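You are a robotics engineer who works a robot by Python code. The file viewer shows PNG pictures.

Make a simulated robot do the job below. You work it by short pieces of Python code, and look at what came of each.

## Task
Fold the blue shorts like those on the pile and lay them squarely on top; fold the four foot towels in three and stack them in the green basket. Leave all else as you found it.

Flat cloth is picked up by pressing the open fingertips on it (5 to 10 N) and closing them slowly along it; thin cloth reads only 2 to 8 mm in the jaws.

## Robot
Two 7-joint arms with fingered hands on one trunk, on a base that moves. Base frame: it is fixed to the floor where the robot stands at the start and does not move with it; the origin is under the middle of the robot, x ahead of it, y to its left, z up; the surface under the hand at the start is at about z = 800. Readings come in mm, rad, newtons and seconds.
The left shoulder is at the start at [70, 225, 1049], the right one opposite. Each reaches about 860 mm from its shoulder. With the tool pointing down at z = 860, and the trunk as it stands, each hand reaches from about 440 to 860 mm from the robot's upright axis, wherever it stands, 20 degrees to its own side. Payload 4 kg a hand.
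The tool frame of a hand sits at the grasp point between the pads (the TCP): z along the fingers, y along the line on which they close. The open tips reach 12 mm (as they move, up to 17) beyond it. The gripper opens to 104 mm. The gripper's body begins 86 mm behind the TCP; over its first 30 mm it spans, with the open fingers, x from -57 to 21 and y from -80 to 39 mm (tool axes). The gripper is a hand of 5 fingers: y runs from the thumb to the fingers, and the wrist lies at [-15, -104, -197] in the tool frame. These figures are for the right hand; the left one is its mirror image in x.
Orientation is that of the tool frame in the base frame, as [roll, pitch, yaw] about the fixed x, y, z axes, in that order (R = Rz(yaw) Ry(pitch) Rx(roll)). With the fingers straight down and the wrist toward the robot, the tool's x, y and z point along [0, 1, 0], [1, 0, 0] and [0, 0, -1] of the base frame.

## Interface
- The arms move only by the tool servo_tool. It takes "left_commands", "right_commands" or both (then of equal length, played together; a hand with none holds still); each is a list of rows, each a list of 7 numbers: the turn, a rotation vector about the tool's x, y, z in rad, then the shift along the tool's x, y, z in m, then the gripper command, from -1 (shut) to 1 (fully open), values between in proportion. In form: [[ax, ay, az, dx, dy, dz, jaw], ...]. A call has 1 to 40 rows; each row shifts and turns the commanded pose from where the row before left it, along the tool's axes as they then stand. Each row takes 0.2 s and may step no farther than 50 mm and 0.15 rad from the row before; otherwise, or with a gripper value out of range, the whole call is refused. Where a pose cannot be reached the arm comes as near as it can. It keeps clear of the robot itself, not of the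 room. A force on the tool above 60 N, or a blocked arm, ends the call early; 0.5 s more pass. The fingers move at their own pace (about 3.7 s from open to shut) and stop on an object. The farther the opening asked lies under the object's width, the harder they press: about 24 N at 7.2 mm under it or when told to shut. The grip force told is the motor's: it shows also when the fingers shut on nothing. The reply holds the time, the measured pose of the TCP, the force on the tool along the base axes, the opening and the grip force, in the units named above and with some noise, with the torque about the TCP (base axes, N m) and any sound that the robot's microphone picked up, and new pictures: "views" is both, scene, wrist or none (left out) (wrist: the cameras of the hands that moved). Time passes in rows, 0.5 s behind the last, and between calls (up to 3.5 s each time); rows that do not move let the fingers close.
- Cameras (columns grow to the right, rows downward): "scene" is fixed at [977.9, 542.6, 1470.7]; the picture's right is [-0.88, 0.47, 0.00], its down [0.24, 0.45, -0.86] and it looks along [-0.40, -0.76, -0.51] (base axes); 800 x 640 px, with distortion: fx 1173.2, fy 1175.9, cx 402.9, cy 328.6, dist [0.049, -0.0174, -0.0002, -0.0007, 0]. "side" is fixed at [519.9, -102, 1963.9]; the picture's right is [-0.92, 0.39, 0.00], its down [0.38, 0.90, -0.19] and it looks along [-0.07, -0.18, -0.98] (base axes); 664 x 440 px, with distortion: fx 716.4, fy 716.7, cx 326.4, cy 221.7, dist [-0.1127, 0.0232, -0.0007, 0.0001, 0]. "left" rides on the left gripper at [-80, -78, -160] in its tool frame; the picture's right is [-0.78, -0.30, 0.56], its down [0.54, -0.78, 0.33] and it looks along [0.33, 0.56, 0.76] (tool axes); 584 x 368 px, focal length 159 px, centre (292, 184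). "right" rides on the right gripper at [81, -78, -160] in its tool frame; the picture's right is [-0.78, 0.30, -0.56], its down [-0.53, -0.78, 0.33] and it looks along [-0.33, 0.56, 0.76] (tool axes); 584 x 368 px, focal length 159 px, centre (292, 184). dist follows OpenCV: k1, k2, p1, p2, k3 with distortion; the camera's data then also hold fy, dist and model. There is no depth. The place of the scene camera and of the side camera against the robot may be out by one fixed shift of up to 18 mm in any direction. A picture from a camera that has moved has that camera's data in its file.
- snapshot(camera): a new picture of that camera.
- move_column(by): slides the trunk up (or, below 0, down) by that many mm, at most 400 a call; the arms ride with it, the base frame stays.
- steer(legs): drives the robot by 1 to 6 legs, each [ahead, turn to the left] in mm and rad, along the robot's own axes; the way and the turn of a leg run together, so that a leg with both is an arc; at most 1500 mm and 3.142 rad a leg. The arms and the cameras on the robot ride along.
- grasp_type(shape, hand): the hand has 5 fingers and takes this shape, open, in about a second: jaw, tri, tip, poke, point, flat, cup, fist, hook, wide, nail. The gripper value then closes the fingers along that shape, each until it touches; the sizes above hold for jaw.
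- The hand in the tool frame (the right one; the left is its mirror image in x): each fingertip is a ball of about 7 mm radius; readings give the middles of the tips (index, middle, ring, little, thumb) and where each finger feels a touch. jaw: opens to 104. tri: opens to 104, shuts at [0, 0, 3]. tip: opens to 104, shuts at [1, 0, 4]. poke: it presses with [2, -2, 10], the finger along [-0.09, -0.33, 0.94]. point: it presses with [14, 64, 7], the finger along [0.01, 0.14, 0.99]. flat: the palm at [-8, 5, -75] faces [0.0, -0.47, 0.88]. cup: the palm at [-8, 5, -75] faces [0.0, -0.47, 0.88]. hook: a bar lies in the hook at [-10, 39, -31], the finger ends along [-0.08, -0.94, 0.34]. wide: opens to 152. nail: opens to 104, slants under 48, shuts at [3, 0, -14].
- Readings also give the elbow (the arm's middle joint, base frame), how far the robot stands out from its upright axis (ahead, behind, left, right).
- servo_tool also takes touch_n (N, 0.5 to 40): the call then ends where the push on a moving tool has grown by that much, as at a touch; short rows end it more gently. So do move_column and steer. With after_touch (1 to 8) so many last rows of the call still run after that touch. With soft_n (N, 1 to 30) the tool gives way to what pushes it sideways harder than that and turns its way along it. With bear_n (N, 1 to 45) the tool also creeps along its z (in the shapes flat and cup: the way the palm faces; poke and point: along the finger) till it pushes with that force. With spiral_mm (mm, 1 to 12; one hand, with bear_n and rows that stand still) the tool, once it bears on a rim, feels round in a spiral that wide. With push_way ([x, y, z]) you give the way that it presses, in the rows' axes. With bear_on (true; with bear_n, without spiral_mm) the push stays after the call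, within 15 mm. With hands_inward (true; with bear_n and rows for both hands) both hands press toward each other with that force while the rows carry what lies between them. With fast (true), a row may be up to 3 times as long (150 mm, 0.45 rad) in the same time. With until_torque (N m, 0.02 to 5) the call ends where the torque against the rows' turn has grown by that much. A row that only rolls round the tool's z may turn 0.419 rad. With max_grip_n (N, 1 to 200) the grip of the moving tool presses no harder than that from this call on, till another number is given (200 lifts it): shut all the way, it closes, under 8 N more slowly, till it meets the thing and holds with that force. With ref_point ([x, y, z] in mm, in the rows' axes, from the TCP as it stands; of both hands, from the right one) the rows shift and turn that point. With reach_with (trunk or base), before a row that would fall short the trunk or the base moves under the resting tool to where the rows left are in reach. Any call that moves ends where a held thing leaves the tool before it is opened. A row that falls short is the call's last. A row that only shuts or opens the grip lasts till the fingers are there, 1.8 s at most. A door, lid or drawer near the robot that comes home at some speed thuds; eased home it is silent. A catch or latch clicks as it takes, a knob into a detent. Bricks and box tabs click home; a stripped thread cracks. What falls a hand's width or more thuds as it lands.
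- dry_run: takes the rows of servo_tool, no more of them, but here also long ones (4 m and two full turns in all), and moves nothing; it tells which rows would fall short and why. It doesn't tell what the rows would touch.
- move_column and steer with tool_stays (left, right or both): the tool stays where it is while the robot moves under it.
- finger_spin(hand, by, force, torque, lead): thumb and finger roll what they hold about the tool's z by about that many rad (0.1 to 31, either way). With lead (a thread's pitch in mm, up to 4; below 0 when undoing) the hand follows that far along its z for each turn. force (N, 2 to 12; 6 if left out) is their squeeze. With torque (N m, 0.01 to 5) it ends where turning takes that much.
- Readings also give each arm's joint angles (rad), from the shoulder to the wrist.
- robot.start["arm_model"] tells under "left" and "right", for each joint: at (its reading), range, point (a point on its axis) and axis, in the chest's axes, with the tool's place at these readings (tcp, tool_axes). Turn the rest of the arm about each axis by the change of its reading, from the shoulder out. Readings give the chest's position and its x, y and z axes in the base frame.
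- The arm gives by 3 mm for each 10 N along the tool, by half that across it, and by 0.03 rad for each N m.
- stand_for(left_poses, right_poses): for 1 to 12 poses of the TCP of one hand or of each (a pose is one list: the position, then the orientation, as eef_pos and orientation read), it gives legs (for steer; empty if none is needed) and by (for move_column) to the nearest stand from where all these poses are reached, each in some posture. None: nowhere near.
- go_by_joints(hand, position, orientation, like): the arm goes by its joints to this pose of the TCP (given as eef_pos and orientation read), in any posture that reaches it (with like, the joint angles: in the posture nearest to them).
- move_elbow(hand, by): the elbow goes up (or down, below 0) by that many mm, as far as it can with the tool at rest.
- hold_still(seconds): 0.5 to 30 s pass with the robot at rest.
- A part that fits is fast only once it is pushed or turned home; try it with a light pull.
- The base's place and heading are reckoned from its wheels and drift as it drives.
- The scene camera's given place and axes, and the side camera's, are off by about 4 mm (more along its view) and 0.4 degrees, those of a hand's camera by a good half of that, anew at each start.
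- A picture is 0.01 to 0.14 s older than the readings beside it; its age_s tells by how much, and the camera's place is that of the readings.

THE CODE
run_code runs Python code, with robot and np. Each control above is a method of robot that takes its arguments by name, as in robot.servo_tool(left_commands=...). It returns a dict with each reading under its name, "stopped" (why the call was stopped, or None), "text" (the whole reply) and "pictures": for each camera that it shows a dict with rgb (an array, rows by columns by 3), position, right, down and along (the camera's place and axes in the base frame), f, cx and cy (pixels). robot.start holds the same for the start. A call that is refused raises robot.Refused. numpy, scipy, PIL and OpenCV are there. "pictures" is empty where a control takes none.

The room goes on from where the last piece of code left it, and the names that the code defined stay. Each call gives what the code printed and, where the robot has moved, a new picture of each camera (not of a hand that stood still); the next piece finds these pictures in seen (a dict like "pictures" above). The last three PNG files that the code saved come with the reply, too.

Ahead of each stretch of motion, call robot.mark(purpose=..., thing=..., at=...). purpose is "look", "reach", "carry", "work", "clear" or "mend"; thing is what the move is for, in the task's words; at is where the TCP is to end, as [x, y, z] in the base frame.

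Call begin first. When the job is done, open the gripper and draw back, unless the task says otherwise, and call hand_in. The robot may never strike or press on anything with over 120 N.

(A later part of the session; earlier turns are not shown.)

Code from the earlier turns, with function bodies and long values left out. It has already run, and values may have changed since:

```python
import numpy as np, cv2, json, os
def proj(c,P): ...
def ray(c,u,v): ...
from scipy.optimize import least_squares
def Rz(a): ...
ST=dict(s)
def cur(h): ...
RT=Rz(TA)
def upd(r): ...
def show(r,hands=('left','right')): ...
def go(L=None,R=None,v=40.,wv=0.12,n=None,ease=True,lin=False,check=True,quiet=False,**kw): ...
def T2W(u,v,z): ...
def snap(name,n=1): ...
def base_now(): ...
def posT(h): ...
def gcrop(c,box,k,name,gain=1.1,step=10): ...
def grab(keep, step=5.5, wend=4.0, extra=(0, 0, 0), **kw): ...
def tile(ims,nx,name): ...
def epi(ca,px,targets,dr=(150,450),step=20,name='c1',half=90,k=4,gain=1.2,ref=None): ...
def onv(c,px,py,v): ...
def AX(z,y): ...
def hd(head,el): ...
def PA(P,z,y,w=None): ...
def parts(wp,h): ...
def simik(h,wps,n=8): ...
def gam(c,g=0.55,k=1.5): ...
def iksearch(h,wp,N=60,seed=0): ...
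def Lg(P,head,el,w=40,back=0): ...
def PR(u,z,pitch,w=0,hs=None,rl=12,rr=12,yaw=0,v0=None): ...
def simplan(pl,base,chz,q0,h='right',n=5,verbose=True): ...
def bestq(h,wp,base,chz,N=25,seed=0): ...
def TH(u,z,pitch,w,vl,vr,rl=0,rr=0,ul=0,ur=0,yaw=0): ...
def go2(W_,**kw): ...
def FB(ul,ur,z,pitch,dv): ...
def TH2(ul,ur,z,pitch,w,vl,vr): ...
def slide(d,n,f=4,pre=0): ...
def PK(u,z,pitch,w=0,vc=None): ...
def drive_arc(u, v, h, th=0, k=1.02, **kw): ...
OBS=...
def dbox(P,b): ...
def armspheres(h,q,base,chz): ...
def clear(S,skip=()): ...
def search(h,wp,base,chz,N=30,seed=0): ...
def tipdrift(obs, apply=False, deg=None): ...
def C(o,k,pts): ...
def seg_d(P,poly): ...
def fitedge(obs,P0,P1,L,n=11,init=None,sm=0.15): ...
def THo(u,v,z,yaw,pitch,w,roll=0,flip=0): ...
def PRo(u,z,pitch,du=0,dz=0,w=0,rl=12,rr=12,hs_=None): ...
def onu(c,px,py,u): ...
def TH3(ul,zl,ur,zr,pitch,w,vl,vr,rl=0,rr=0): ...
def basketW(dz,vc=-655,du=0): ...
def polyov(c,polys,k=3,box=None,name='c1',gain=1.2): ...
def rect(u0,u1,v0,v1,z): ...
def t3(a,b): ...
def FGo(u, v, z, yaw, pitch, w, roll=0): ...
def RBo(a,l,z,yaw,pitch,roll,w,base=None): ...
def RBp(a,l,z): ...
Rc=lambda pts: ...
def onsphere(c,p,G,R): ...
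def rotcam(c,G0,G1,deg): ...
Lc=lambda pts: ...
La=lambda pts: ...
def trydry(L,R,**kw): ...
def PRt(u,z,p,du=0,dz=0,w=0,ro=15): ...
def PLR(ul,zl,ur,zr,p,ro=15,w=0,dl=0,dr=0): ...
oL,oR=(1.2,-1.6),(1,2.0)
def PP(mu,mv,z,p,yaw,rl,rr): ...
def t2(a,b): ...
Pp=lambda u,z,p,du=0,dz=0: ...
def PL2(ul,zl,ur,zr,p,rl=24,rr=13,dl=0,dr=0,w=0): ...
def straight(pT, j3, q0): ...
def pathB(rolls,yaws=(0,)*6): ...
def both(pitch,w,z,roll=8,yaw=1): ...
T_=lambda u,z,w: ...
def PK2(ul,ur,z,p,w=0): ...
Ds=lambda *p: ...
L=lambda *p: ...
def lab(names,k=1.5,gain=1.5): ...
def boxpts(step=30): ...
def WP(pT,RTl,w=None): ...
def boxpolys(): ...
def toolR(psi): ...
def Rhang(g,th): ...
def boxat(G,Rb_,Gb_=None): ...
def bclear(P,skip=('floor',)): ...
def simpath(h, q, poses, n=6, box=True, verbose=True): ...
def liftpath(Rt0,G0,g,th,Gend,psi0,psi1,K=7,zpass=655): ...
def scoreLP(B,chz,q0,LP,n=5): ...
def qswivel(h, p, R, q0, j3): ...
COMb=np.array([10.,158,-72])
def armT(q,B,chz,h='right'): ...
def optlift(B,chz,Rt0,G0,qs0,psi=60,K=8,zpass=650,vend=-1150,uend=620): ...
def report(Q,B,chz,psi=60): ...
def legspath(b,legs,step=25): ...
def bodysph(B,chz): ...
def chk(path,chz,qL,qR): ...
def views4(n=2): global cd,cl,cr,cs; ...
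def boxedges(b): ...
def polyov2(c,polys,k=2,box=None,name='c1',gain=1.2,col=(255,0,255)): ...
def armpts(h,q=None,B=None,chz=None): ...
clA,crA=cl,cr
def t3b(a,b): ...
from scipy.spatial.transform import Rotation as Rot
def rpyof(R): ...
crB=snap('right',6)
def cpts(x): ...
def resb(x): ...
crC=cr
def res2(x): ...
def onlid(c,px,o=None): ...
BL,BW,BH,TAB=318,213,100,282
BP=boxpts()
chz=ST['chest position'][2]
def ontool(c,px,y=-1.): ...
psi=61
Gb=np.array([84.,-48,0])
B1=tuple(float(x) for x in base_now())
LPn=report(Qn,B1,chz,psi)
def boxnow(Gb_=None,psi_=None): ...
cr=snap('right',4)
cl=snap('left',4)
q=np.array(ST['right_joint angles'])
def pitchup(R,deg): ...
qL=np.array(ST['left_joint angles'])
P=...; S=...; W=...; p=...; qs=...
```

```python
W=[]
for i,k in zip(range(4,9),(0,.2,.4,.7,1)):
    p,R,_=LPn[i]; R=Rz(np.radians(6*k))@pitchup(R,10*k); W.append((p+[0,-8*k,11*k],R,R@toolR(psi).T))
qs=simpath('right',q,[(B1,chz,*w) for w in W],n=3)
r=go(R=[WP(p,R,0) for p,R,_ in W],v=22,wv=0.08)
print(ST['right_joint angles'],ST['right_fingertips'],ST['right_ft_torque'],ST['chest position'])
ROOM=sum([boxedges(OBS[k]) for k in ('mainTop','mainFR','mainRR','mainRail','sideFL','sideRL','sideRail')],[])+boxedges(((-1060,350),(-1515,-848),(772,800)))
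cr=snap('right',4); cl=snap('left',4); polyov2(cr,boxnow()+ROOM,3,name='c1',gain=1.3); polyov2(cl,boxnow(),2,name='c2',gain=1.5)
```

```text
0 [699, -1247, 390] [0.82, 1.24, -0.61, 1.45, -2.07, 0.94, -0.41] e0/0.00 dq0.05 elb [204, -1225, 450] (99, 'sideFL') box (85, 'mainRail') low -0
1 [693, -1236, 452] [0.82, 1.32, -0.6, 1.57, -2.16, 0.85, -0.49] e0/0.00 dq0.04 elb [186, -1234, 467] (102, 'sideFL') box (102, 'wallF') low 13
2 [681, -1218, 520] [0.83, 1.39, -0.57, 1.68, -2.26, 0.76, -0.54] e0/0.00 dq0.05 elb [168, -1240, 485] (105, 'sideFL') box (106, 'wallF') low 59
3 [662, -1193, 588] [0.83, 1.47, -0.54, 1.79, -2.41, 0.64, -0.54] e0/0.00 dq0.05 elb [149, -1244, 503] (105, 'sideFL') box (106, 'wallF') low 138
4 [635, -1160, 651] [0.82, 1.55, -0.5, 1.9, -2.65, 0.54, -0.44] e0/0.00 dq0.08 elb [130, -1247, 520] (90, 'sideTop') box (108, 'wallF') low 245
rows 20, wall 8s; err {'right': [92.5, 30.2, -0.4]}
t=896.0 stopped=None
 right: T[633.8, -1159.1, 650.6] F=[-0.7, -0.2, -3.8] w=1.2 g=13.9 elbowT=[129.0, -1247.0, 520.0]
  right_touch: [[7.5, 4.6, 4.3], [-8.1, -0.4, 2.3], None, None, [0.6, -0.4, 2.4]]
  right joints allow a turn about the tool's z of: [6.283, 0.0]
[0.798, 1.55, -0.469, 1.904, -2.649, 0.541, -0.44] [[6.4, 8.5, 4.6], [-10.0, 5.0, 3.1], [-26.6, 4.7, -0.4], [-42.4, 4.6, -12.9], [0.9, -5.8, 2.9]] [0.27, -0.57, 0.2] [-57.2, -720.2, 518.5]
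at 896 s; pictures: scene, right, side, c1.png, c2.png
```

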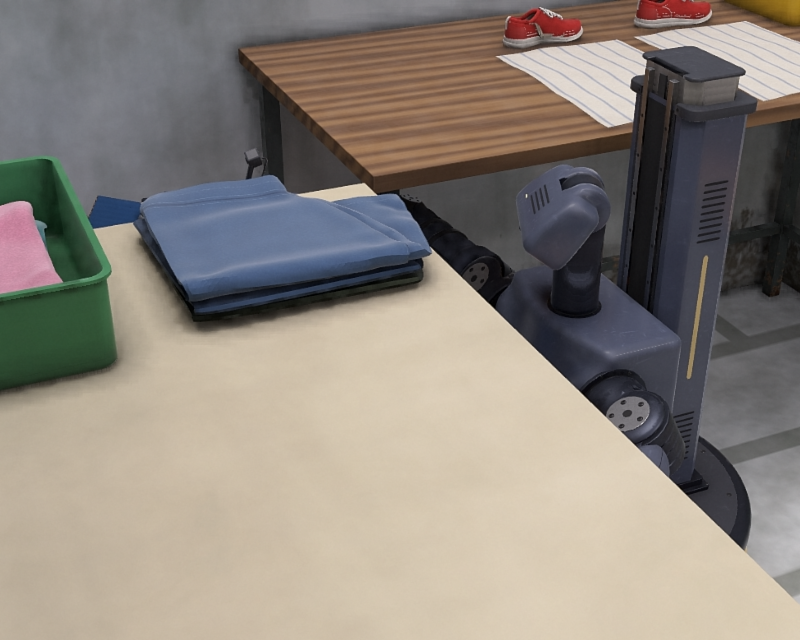

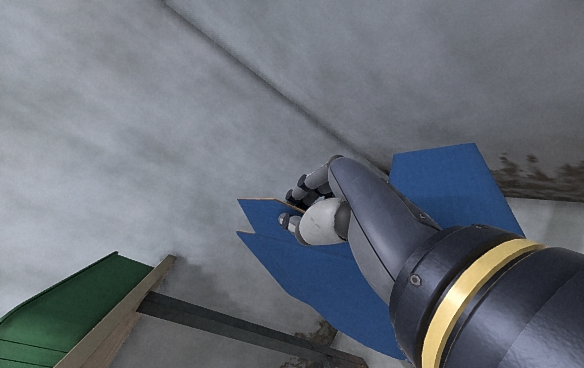

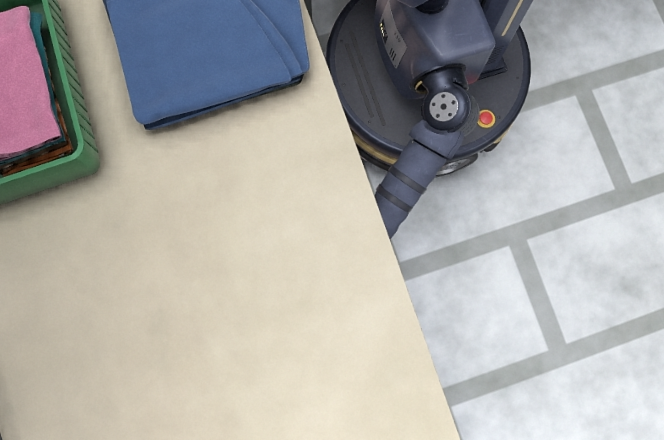

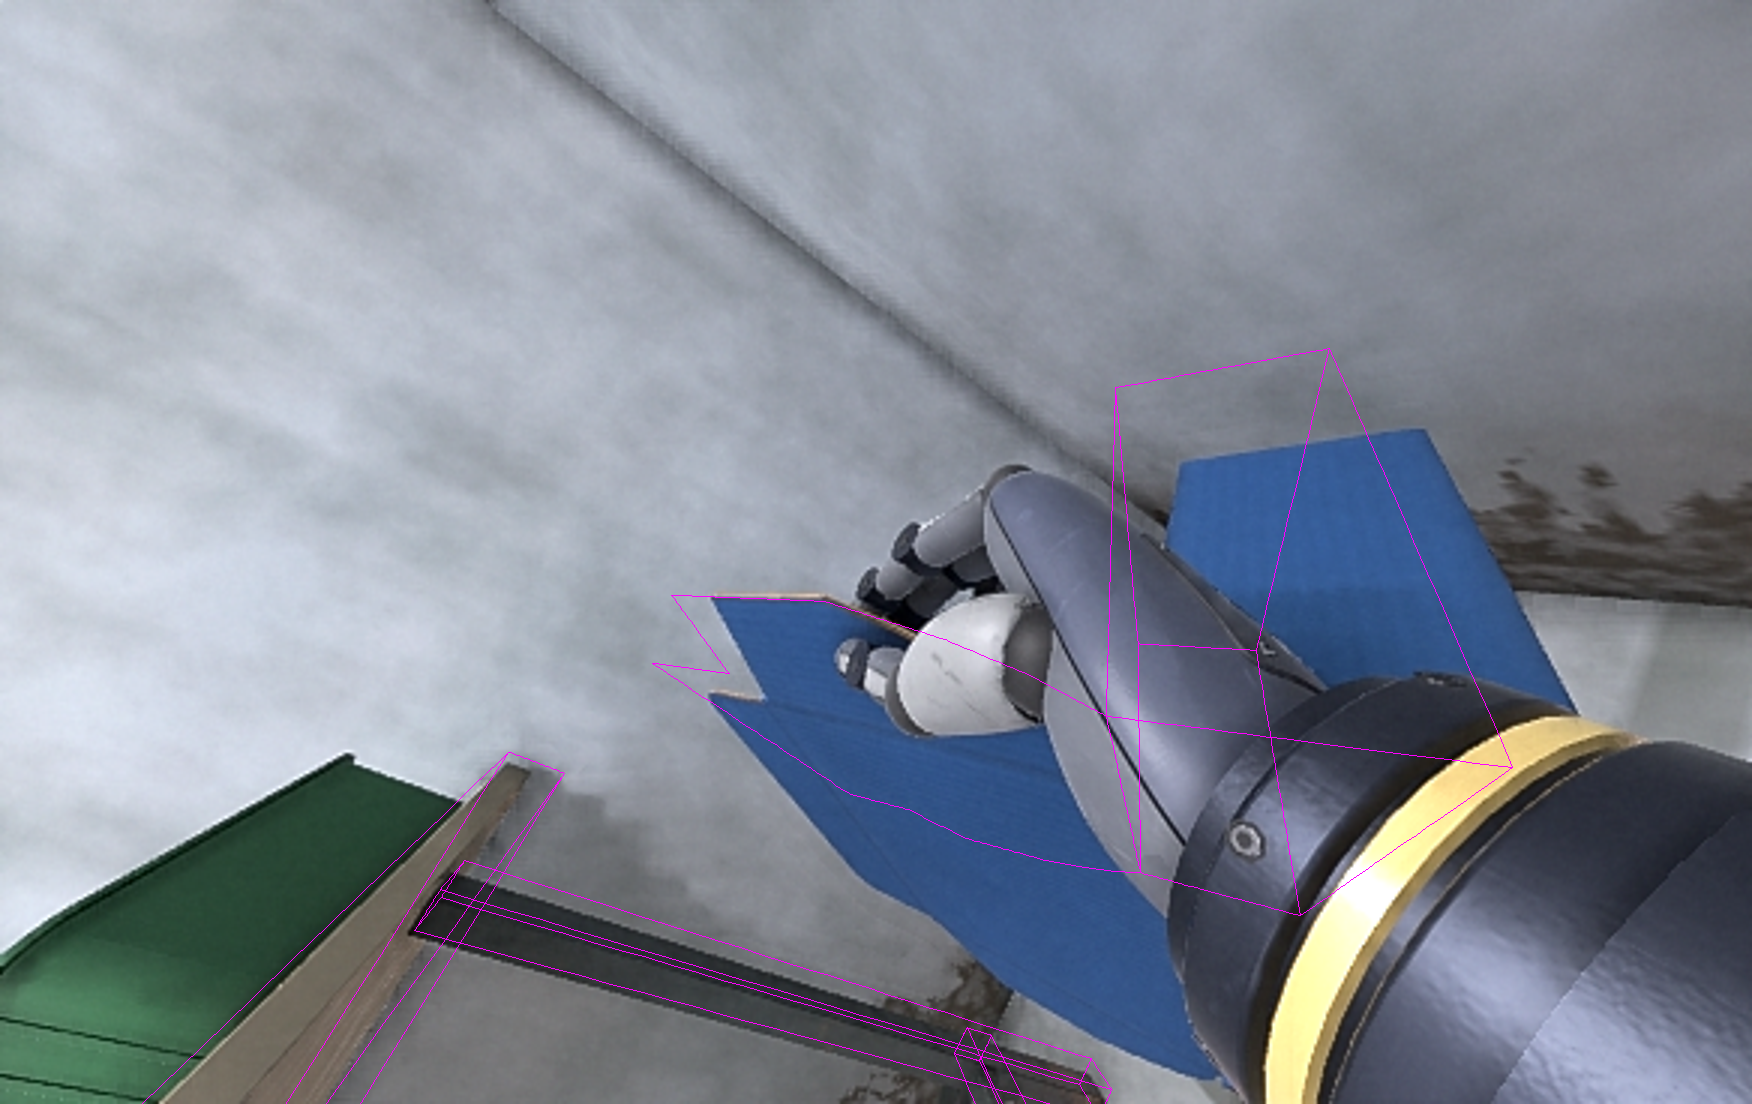

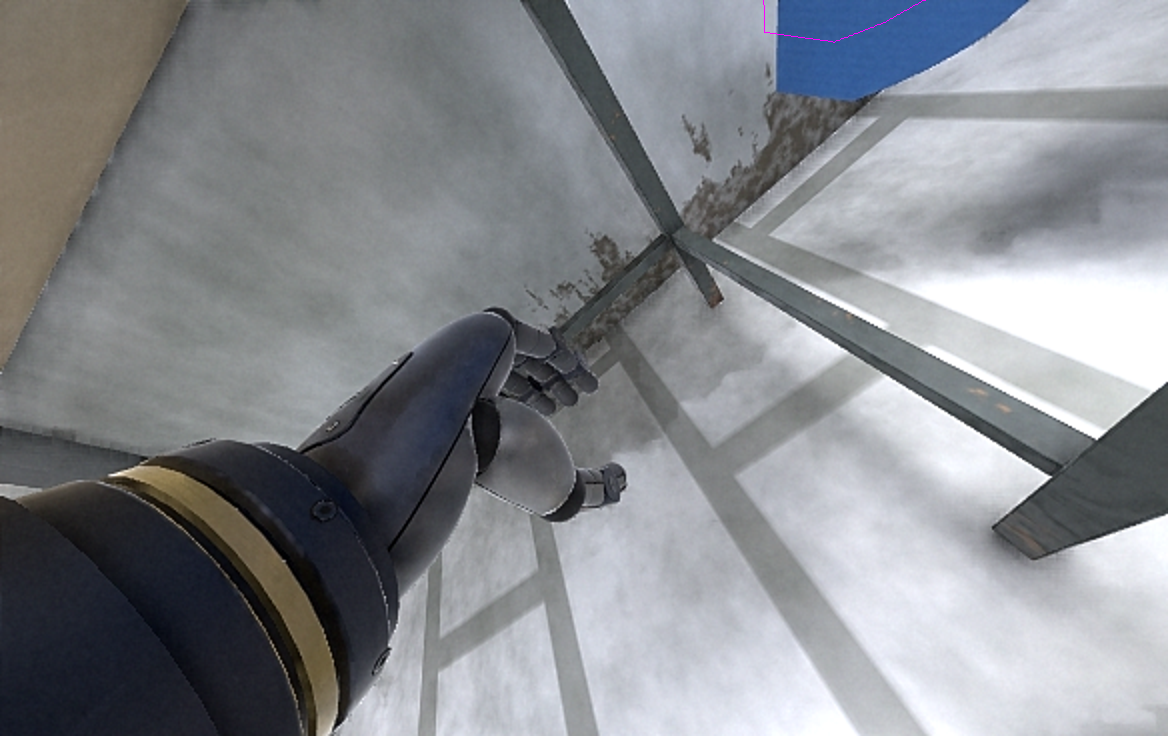

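```python
cs=snap('scene',3); cr=snap('right',5); cl=snap('left',4)
MP=dict(fl=(165,-76,0),fc=(88,-74,0),inn=(205,6,0),tab=(275,16,0),rn=(0,0,-213),bn=(-100,0,-213),tn=(-100,0,0),h=(0,0,0))
for k in list(MP): MP[k+'F']=(MP[k][0],BL-MP[k][1],MP[k][2])
def fitheld(obs,R0=None,G=None,wt=1.):
    pT=posT('right'); RTl=RT.T@cur('right')[1]; R0=RTl@toolR(psi).T if R0 is None else R0; G=Gb if G is None else G
    def pose(x): R=Rot.from_rotvec(x[:3]).as_matrix()@R0; return R,pT+RTl[:,2]*2-R@(G+x[3:6])
    def res(x):
        R,O=pose(x); out=[]
        for k,c,px in obs: out+=list(proj(c,R@MP[k]+O)-(np.array(px)-{'left':oL,'right':oR}.get(c['name'],0)))
        return np.r_[out,x[3]/8*wt,x[4]/8*wt,x[5]/1.5]
    s=least_squares(res,np.zeros(6)); R,O=pose(s.x); print('res',s.fun.round(1)); print('G',(G+s.x[3:6]).round(1),'box axes in tool',(RTl.T@R).round(2).T.tolist())
    return R,O,G+s.x[3:6]
Rh,Oh,Gh=fitheld([('fl',cr,(236.8,198.8)),('fc',cr,(275.5,198.8)),('inn',cr,(254.5,232.8)),('tab',cr,(235.5,230.5)),('rn',cr,(393.2,153.8)),('bn',cr,(474.2,142.5)),('flF',cl,(388.5,45.5)),('fcF',cl,(428.5,49.5))])
P=BP@Rh.T+Oh; print(Rh.round(2),P.min(0).round(),P.max(0).round(),'COM',(Rh@COMb+Oh-posT('right')).round())
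HW=[p@Rh.T+Oh for p in boxpolys()]; polyov2(cr,HW,3,name='c1',gain=1.3); polyov2(cs,HW,4,(40,120,340,320),name='c2')
print([bclear(P+[-d,0,0]) for d in range(0,700,50)])
```

```text
res [ 1.7 -0.7  0.2  0.7 -2.4 -0.9 -0.3 -0.  -0.5  0.4  0.2 -0.6  2.1  0.7
 -1.3  0.3  0.1 -0.2 -0.4]
G [ 84.8 -49.5  -0.6] box axes in tool [[0.35, 0.1, 0.93], [-0.9, -0.25, 0.36], [0.27, -0.96, 0.0]]
[[ 0.83  0.27 -0.49]
 [ 0.35  0.43  0.83]
 [ 0.43 -0.86  0.27]] [  495. -1377.   198.] [ 895. -932.  712.] COM [  30.    6. -230.]
[(122, 'mainRR'), (133, 'mainRR'), (143, 'wallR'), (117, 'sideRail'), (75, 'sideRail'), (46, 'sideRail'), (23, 'sideRail'), (0, 'sideRail'), (3, 'sideRail'), (20, 'sideRail'), (23, 'sideFL'), (27, 'sideFL'), (21, 'sideFL'), (50, 'sideFL')]
at 896 s; pictures: c1.png, c2.png
```

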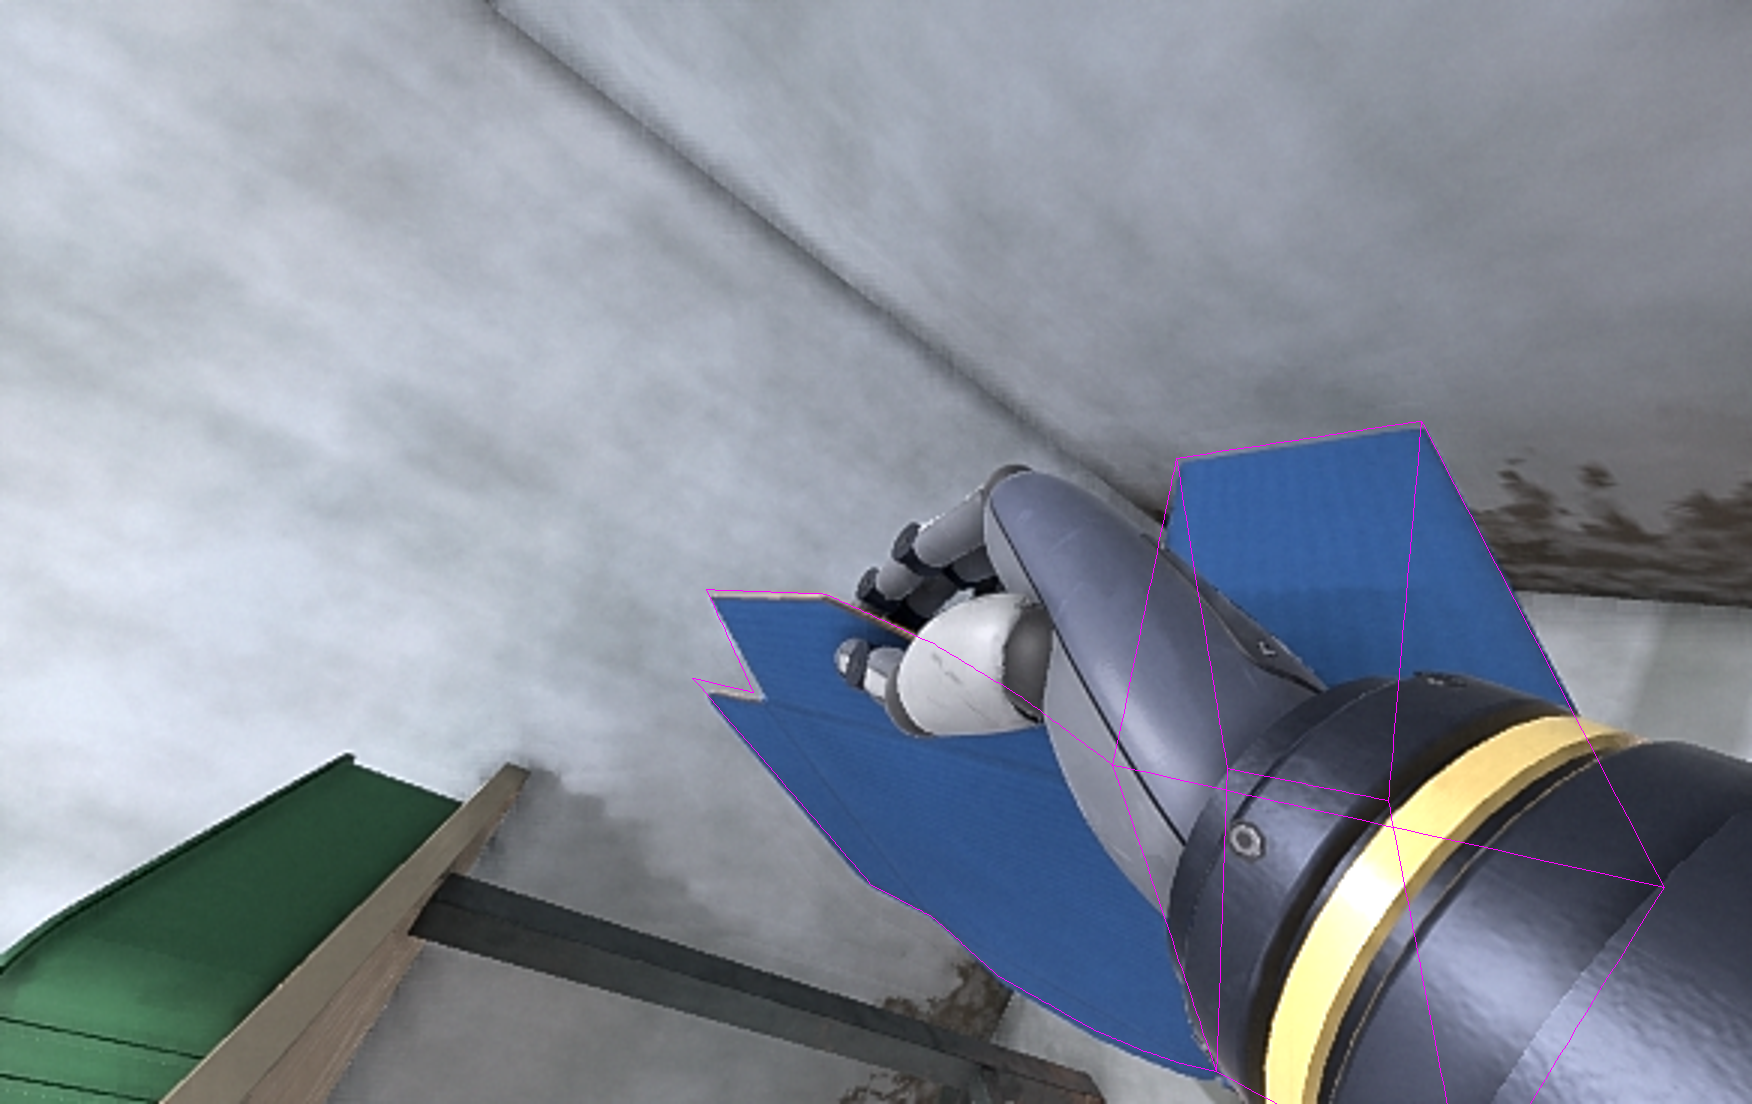

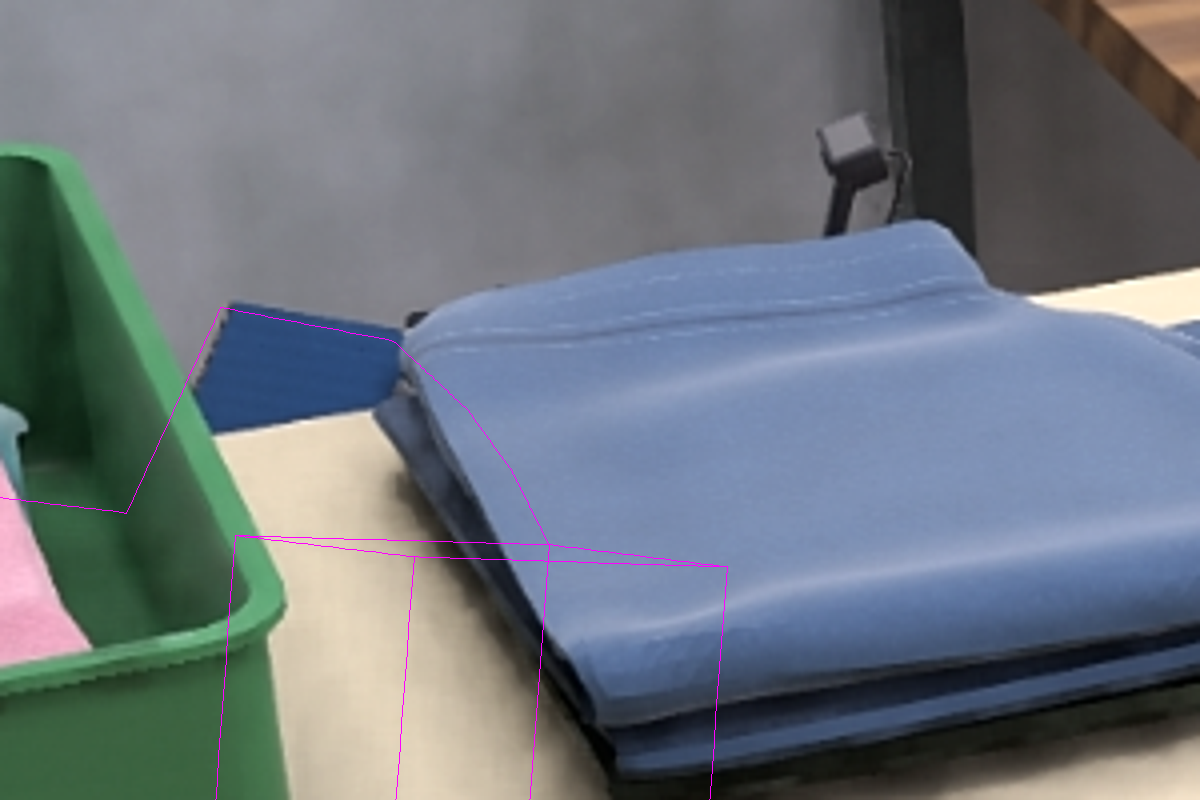

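```python
def uzline(c,px):
    d=ray(c,*(np.array(px)-oR)); p=np.array(c['position']); n=np.array([-d[2],d[0]]); n/=np.linalg.norm(n); return n,n@p[[0,2]]
def edge(l):
    A,b=zip(*[uzline(c,px) for c,px in l]); return np.linalg.lstsq(np.array(A),np.array(b),rcond=None)[0].round(1)
t3_=lambda x,y:(x/3-.5,y/3-.5)
print('far top',edge([(crA,(230,187)),(crB,t3_(550,456)),(crC,t3_(1090,220))]),'near top',edge([(crA,(230,196)),(crC,t3_(1140,212))]))
gcrop(crC,(270,0,450,160),7,'c1',gain=1.6)
cam=np.array(cr['position']); print('cam',cam.round(),proj(cs,cam).round(1),[proj(cs,cam+[0,0,k]).round(1).tolist() for k in (20,30,40)])
gcrop(cs,(225,135,315,195),12,'c2')
print(onv(cs,377,193.5,-848) if 'onv' in globals() else None, onv(cs,377,176.5,-848))
```

```text
far top [320.  210.3] near top [299.  208.1]
cam [  451. -1171.   713.] [242.8 164.5] [[242.0, 153.1], [241.5, 147.4], [241.1, 141.6]]
[ 341.76319125 -848.          772.79962085] [ 341.43958689 -848.          799.18871613]
at 896 s; pictures: c1.png, c2.png
```

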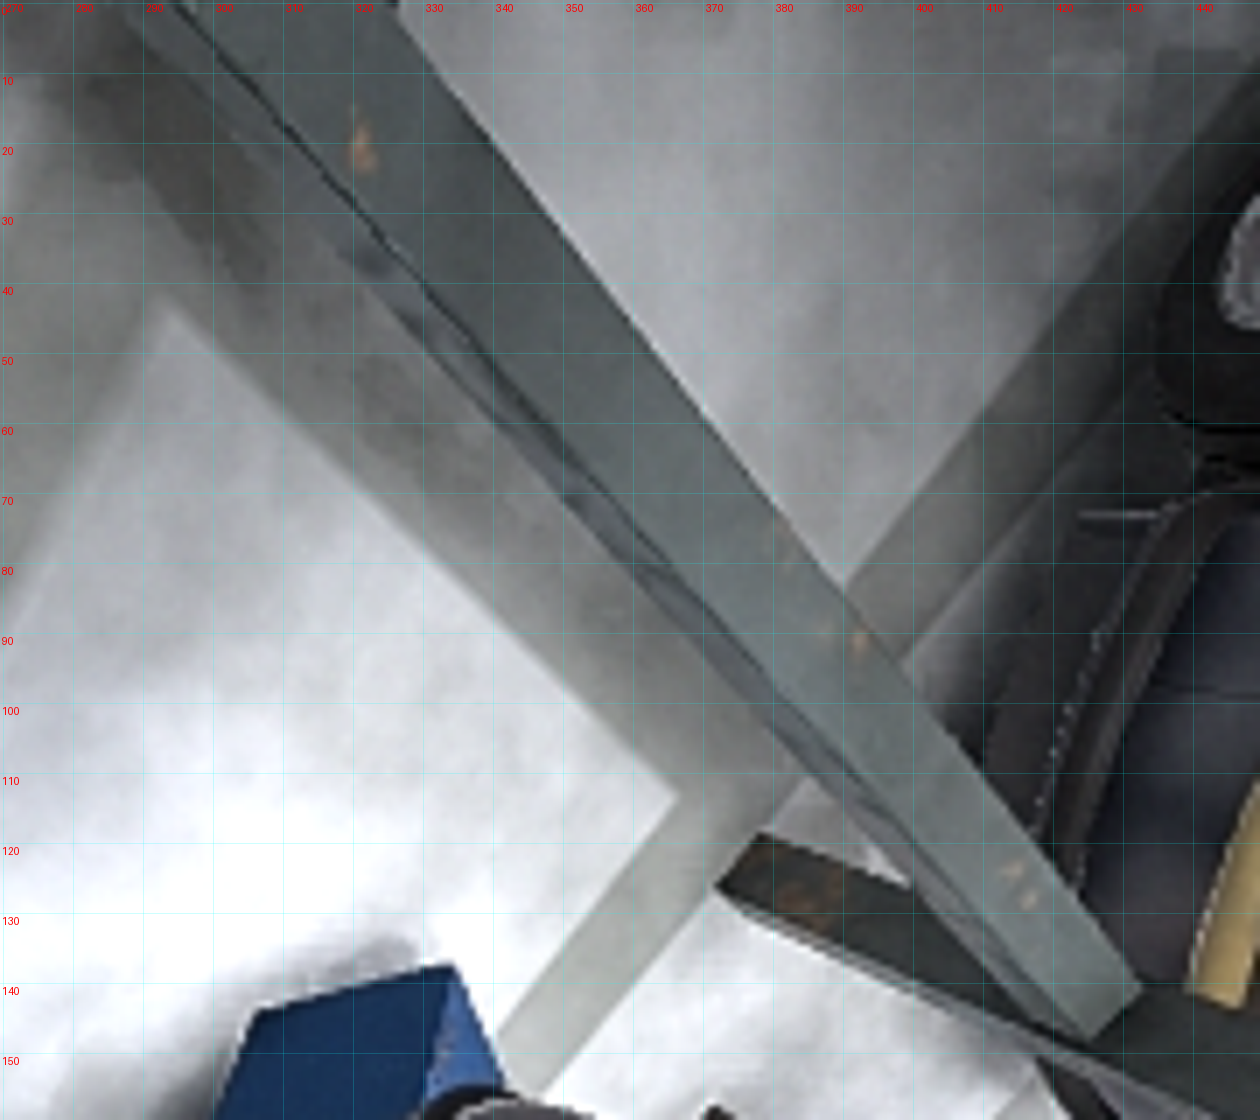

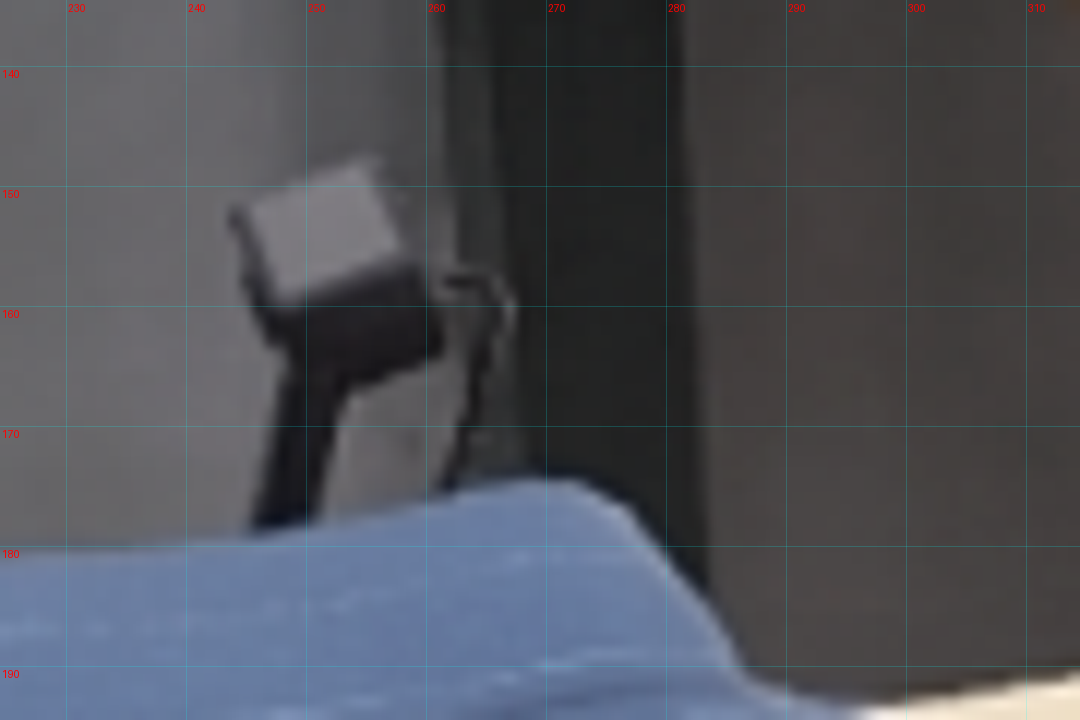

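```python
q=np.array(ST['right_joint angles']); p0=posT('right'); R0_=RT.T@cur('right')[1]
res=[]
for yw in (-8,0,8,16,24):
  for pt in (0,6,12):
    for rl in (0,-6):
      for du,dv in ((0,-35),(-60,-35),(50,-35),(0,-70)):
        R=Rz(np.radians(yw))@pitchup(R0_,pt); R=R@Rot.from_rotvec([0,0,np.radians(rl)]).as_matrix(); p=p0+[du,dv,25]
        qq=simpath('right',q,[(B1,chz,p,R)],n=6,verbose=False)[-1]; pe,Re=armT(qq,B1,chz)
        S=armspheres('right',qq,B1,chz); topz=(S[:,2]+S[:,3]).max()
        if np.linalg.norm(pe-p)<1 and abs(qq[4])<2.76: res.append((round(topz),yw,pt,rl,du,dv,qq.round(2).tolist()))
for x in sorted(res)[:25]: print(x)
print(R0_.round(2))
```

```text
(721, 8, 12, -6, 50, -35, [0.91, 1.31, -0.51, 1.55, -2.71, 0.16, -0.56])
(721, 16, 12, -6, 50, -35, [1.67, 1.4, -1.47, 1.44, -2.23, -0.12, -0.79])
(721, 24, 12, -6, -60, -35, [1.49, 1.7, -1.28, 1.67, -2.75, -0.29, -0.18])
(721, 24, 12, -6, 0, -70, [-0.19, 1.89, 0.02, 1.35, -2.06, -0.6, -0.58])
(721, 24, 12, -6, 0, -35, [-0.25, 1.7, 0.33, 1.49, -2.36, -0.36, -0.5])
(721, 24, 12, -6, 50, -35, [0.92, 1.19, -0.36, 1.3, -0.81, 0.4, -2.5])
(729, 8, 12, 0, 50, -35, [0.98, 1.34, -0.59, 1.56, -2.43, 0.2, -0.71])
(729, 16, 12, 0, 0, -70, [0.0, 1.91, -0.13, 1.49, -1.84, -0.42, -0.75])
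(729, 16, 12, 0, 0, -35, [0.49, 1.5, -0.17, 1.61, -0.92, 0.1, -2.06])
(729, 16, 12, 0, 50, -35, [1.08, 1.34, -0.69, 1.44, -1.1, 0.17, -1.99])
(729, 24, 12, 0, -60, -35, [1.02, 1.75, -0.86, 1.67, -2.72, -0.31, -0.07])
(729, 24, 12, 0, 0, -70, [0.65, 1.3, -0.08, 1.35, -0.8, 0.52, -2.35])
(729, 24, 12, 0, 0, -35, [0.59, 1.38, -0.15, 1.49, -0.71, 0.36, -2.35])
(729, 24, 12, 0, 50, -35, [0.96, 1.21, -0.41, 1.3, -0.9, 0.44, -2.3])
(739, 0, 6, -6, 50, -35, [0.92, 1.3, -0.48, 1.64, -2.72, 0.41, -0.65])
(739, 8, 6, -6, 0, -70, [0.5, 1.59, -0.23, 1.6, -2.15, 0.06, -0.94])
(739, 8, 6, -6, 0, -35, [0.77, 1.58, -0.49, 1.71, -2.74, 0.15, -0.36])
(739, 8, 6, -6, 50, -35, [1.06, 1.36, -0.66, 1.54, -2.28, 0.21, -0.99])
(739, 16, 6, -6, 0, -70, [0.52, 1.4, -0.05, 1.47, -0.98, 0.32, -2.26])
(739, 16, 6, -6, 0, -35, [0.62, 1.52, -0.29, 1.6, -0.92, 0.14, -2.19])
(739, 16, 6, -6, 50, -35, [1.09, 1.33, -0.67, 1.42, -1.15, 0.22, -2.1])
(739, 24, 6, -6, -60, -35, [0.85, 1.78, -0.72, 1.64, -2.72, -0.34, -0.18])
(739, 24, 6, -6, 0, -70, [0.71, 1.33, -0.15, 1.33, -0.79, 0.54, -2.49])
(739, 24, 6, -6, 0, -35, [0.66, 1.39, -0.19, 1.47, -0.75, 0.4, -2.45])
(739, 24, 6, -6, 50, -35, [1.01, 1.21, -0.43, 1.28, -0.94, 0.48, -2.41])
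[[-0.08  0.49  0.87]
 [-0.05 -0.87  0.48]
 [ 1.    0.    0.09]]
at 896 s; pictures: none, as the robot has not moved
```

```python
R=Rz(np.radians(3))@pitchup(R0_,6); p=p0+[45,-35,24]
qq=simpath('right',q,[(B1,chz,p,R)],n=6)[-1]; S=armspheres('right',qq,B1,chz); print('top',(S[:,2]+S[:,3]).max().round())
Rrel=R0_.T@Rh
r=go(R=[WP(p,R,0)],v=14,wv=0.04); print(ST['right_joint angles'],ST['right_fingertips'])
cs=snap('scene',3); cr=snap('right',5); cl=snap('left',4)
def heldpolys(): 
    R=RT.T@cur('right')[1]@Rrel; return [(p-Gh)@R.T+posT('right') for p in boxpolys()]
polyov2(cr,heldpolys(),3,name='c1',gain=1.3); polyov2(cl,heldpolys(),4,(330,0,584,120),name='c2')
```

```text
0 [679, -1194, 675] [0.96, 1.35, -0.52, 1.62, -2.44, 0.4, -0.78] e0/0.00 dq0.06 elb [184, -1237, 486] (94, 'sideTop') 
top 746.0
rows 7, wall 4s; err {'right': [93.2, 28.3, -0.7]}
t=897.8 stopped=None
 right: T[678.7, -1194.6, 673.9] F=[-1.2, 0.5, -4.7] w=1.2 g=14.0 elbowT=[183.0, -1237.0, 486.0]
  right_touch: [[6.8, 4.2, 3.0], [-9.0, 0.1, 3.2], None, None, [0.1, 0.0, 2.1]]
  right joints allow a turn about the tool's z of: [2.269, -2.269]
[0.962, 1.347, -0.52, 1.627, -2.456, 0.393, -0.768] [[6.4, 8.5, 4.6], [-10.0, 5.0, 3.1], [-26.6, 4.7, -0.4], [-42.4, 4.6, -12.9], [0.9, -5.8, 2.9]]
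at 898 s; pictures: scene, right, side, c1.png, c2.png
```

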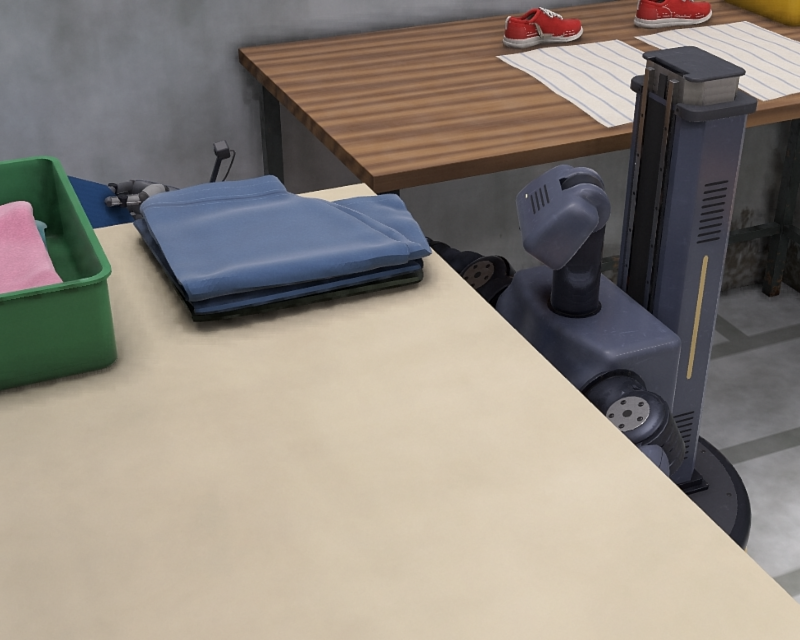

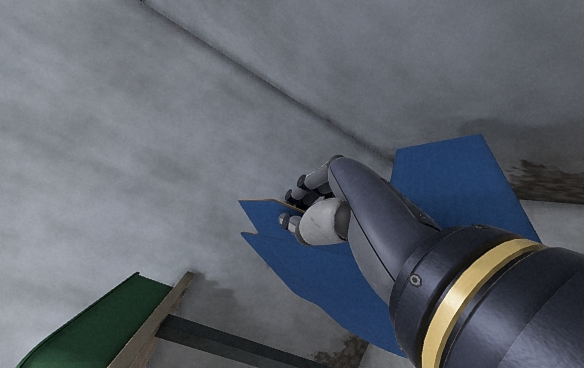

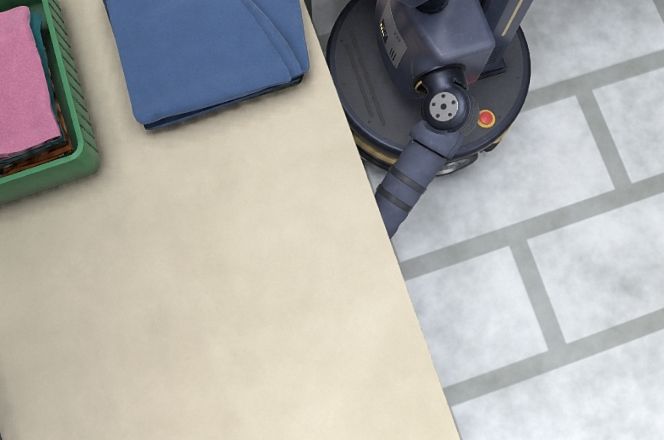

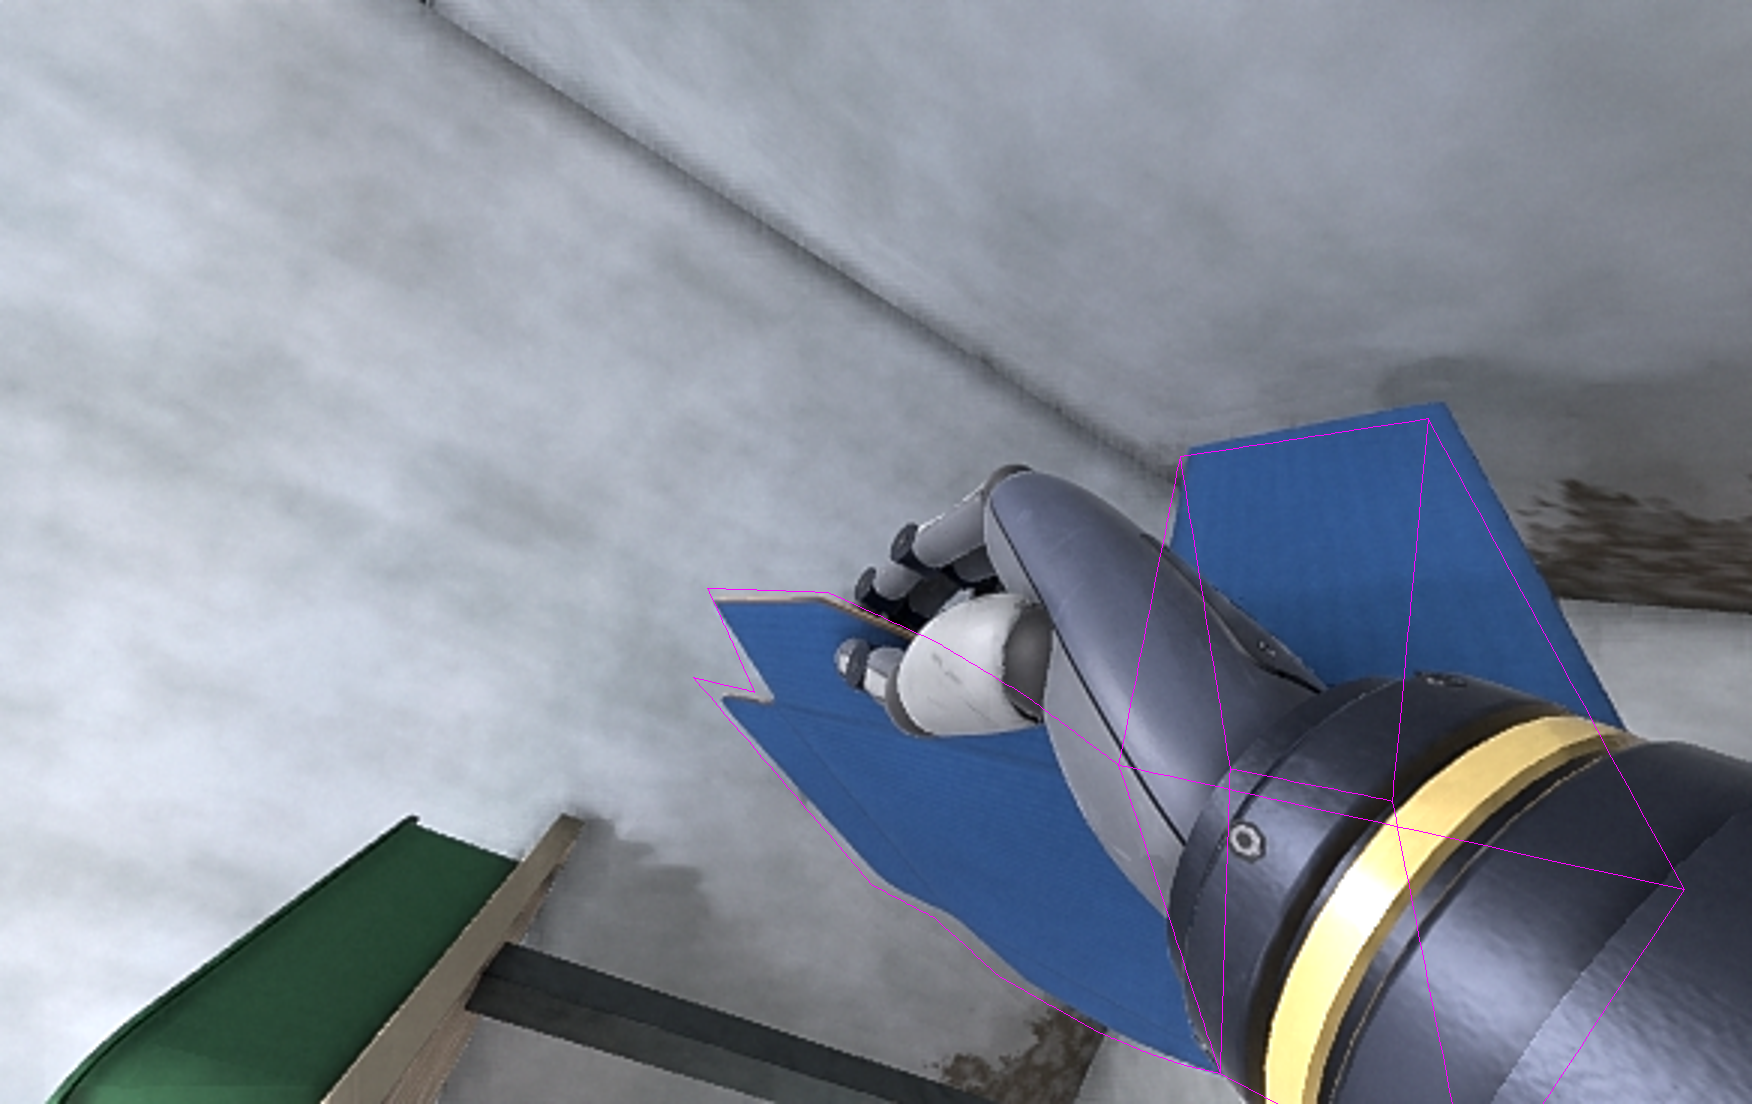

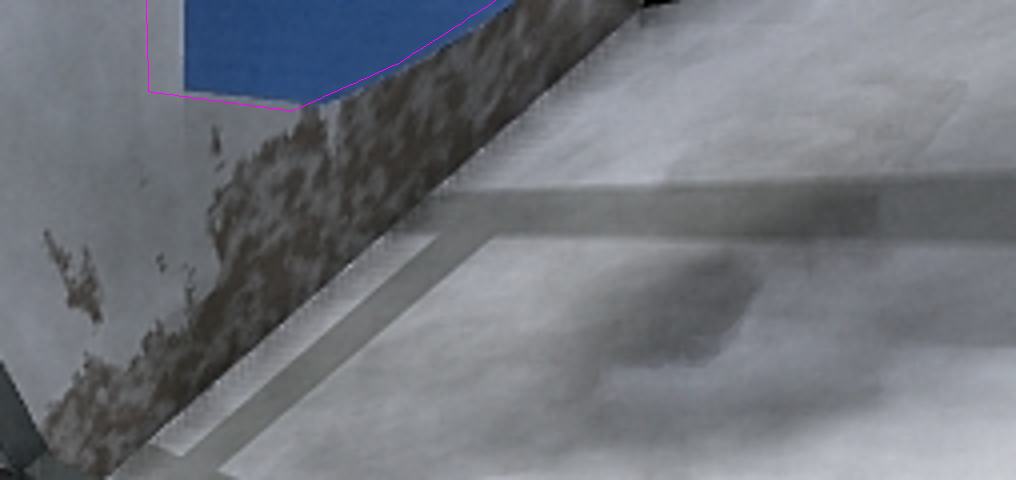

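```python
Rh,Oh,Gh=fitheld([('fl',cr,(238.3,200)),('fc',cr,(273.5,199.3)),('inn',cr,(257.5,233.5)),('tab',cr,(240.3,232)),('rn',cr,(396.2,148.8)),('bn',cr,(481.2,133.8)),('flF',cl,(375.5,22)),('fcF',cl,(409,26))],R0=RT.T@cur('right')[1]@Rrel,G=Gh)
Rrel=(RT.T@cur('right')[1]).T@Rh
P=BP@Rh.T+Oh; print(P.min(0).round(),P.max(0).round()); cc=[bclear(P+[-d,0,0]) for d in range(0,700,25)]; print(min(cc),min(c for c in cc if c[1]!='sideRail'))
assert min(cc)[0]>8
robot.mark(purpose='mend',thing='shoe box',at=[float(x) for x in T2W(*(posT('right')+[-660,0,0]))])
r=upd(robot.steer(legs=[[-660.,0.]])); print(base_now()); show(r); print(ST['right_fingertips'])
views4(3); polyov2(cr,heldpolys()+ROOM,3,name='c1',gain=1.3); polyov2(cl,heldpolys()+ROOM,3,name='c2')
```

```text
res [ 1.2 -0.3  0.8  1.6 -2.4 -1.6 -0.9 -1.5 -0.9  1.1  0.   0.5  1.4  0.4
  1.2 -0.4 -0.2 -0.1 -0.3]
G [ 83.1 -50.7  -1.1] box axes in tool [[0.31, 0.11, 0.94], [-0.92, -0.22, 0.33], [0.25, -0.97, 0.03]]
[  551. -1409.   224.] [ 950. -957.  740.]
(19, 'sideRail') (30, 'sideTop')
(np.float64(-611.5), np.float64(-690.6), np.float64(0.38))
t=901.4 stopped=None
 left: T[-122.2, -576.9, 385.0] F=[-0.6, -0.8, 1.3] w=45.2 g=0.0 elbowT=[-298.0, -273.0, 409.0]
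 right: T[34.6, -1185.9, 674.0] F=[-2.1, 0.0, -5.0] w=1.6 g=14.0 elbowT=[-460.0, -1234.0, 486.0]
  right_touch: [[5.8, 3.7, 3.6], [-9.7, 1.4, 4.2], None, None, [-0.2, -0.1, 1.8]]
[[5.5, 9.1, 2.8], [-11.2, 6.6, 3.2], [-26.6, 4.7, -0.4], [-42.4, 4.6, -12.9], [-0.5, -6.6, 2.1]]
at 901 s; pictures: scene, right, left, side, c1.png, c2.png
```

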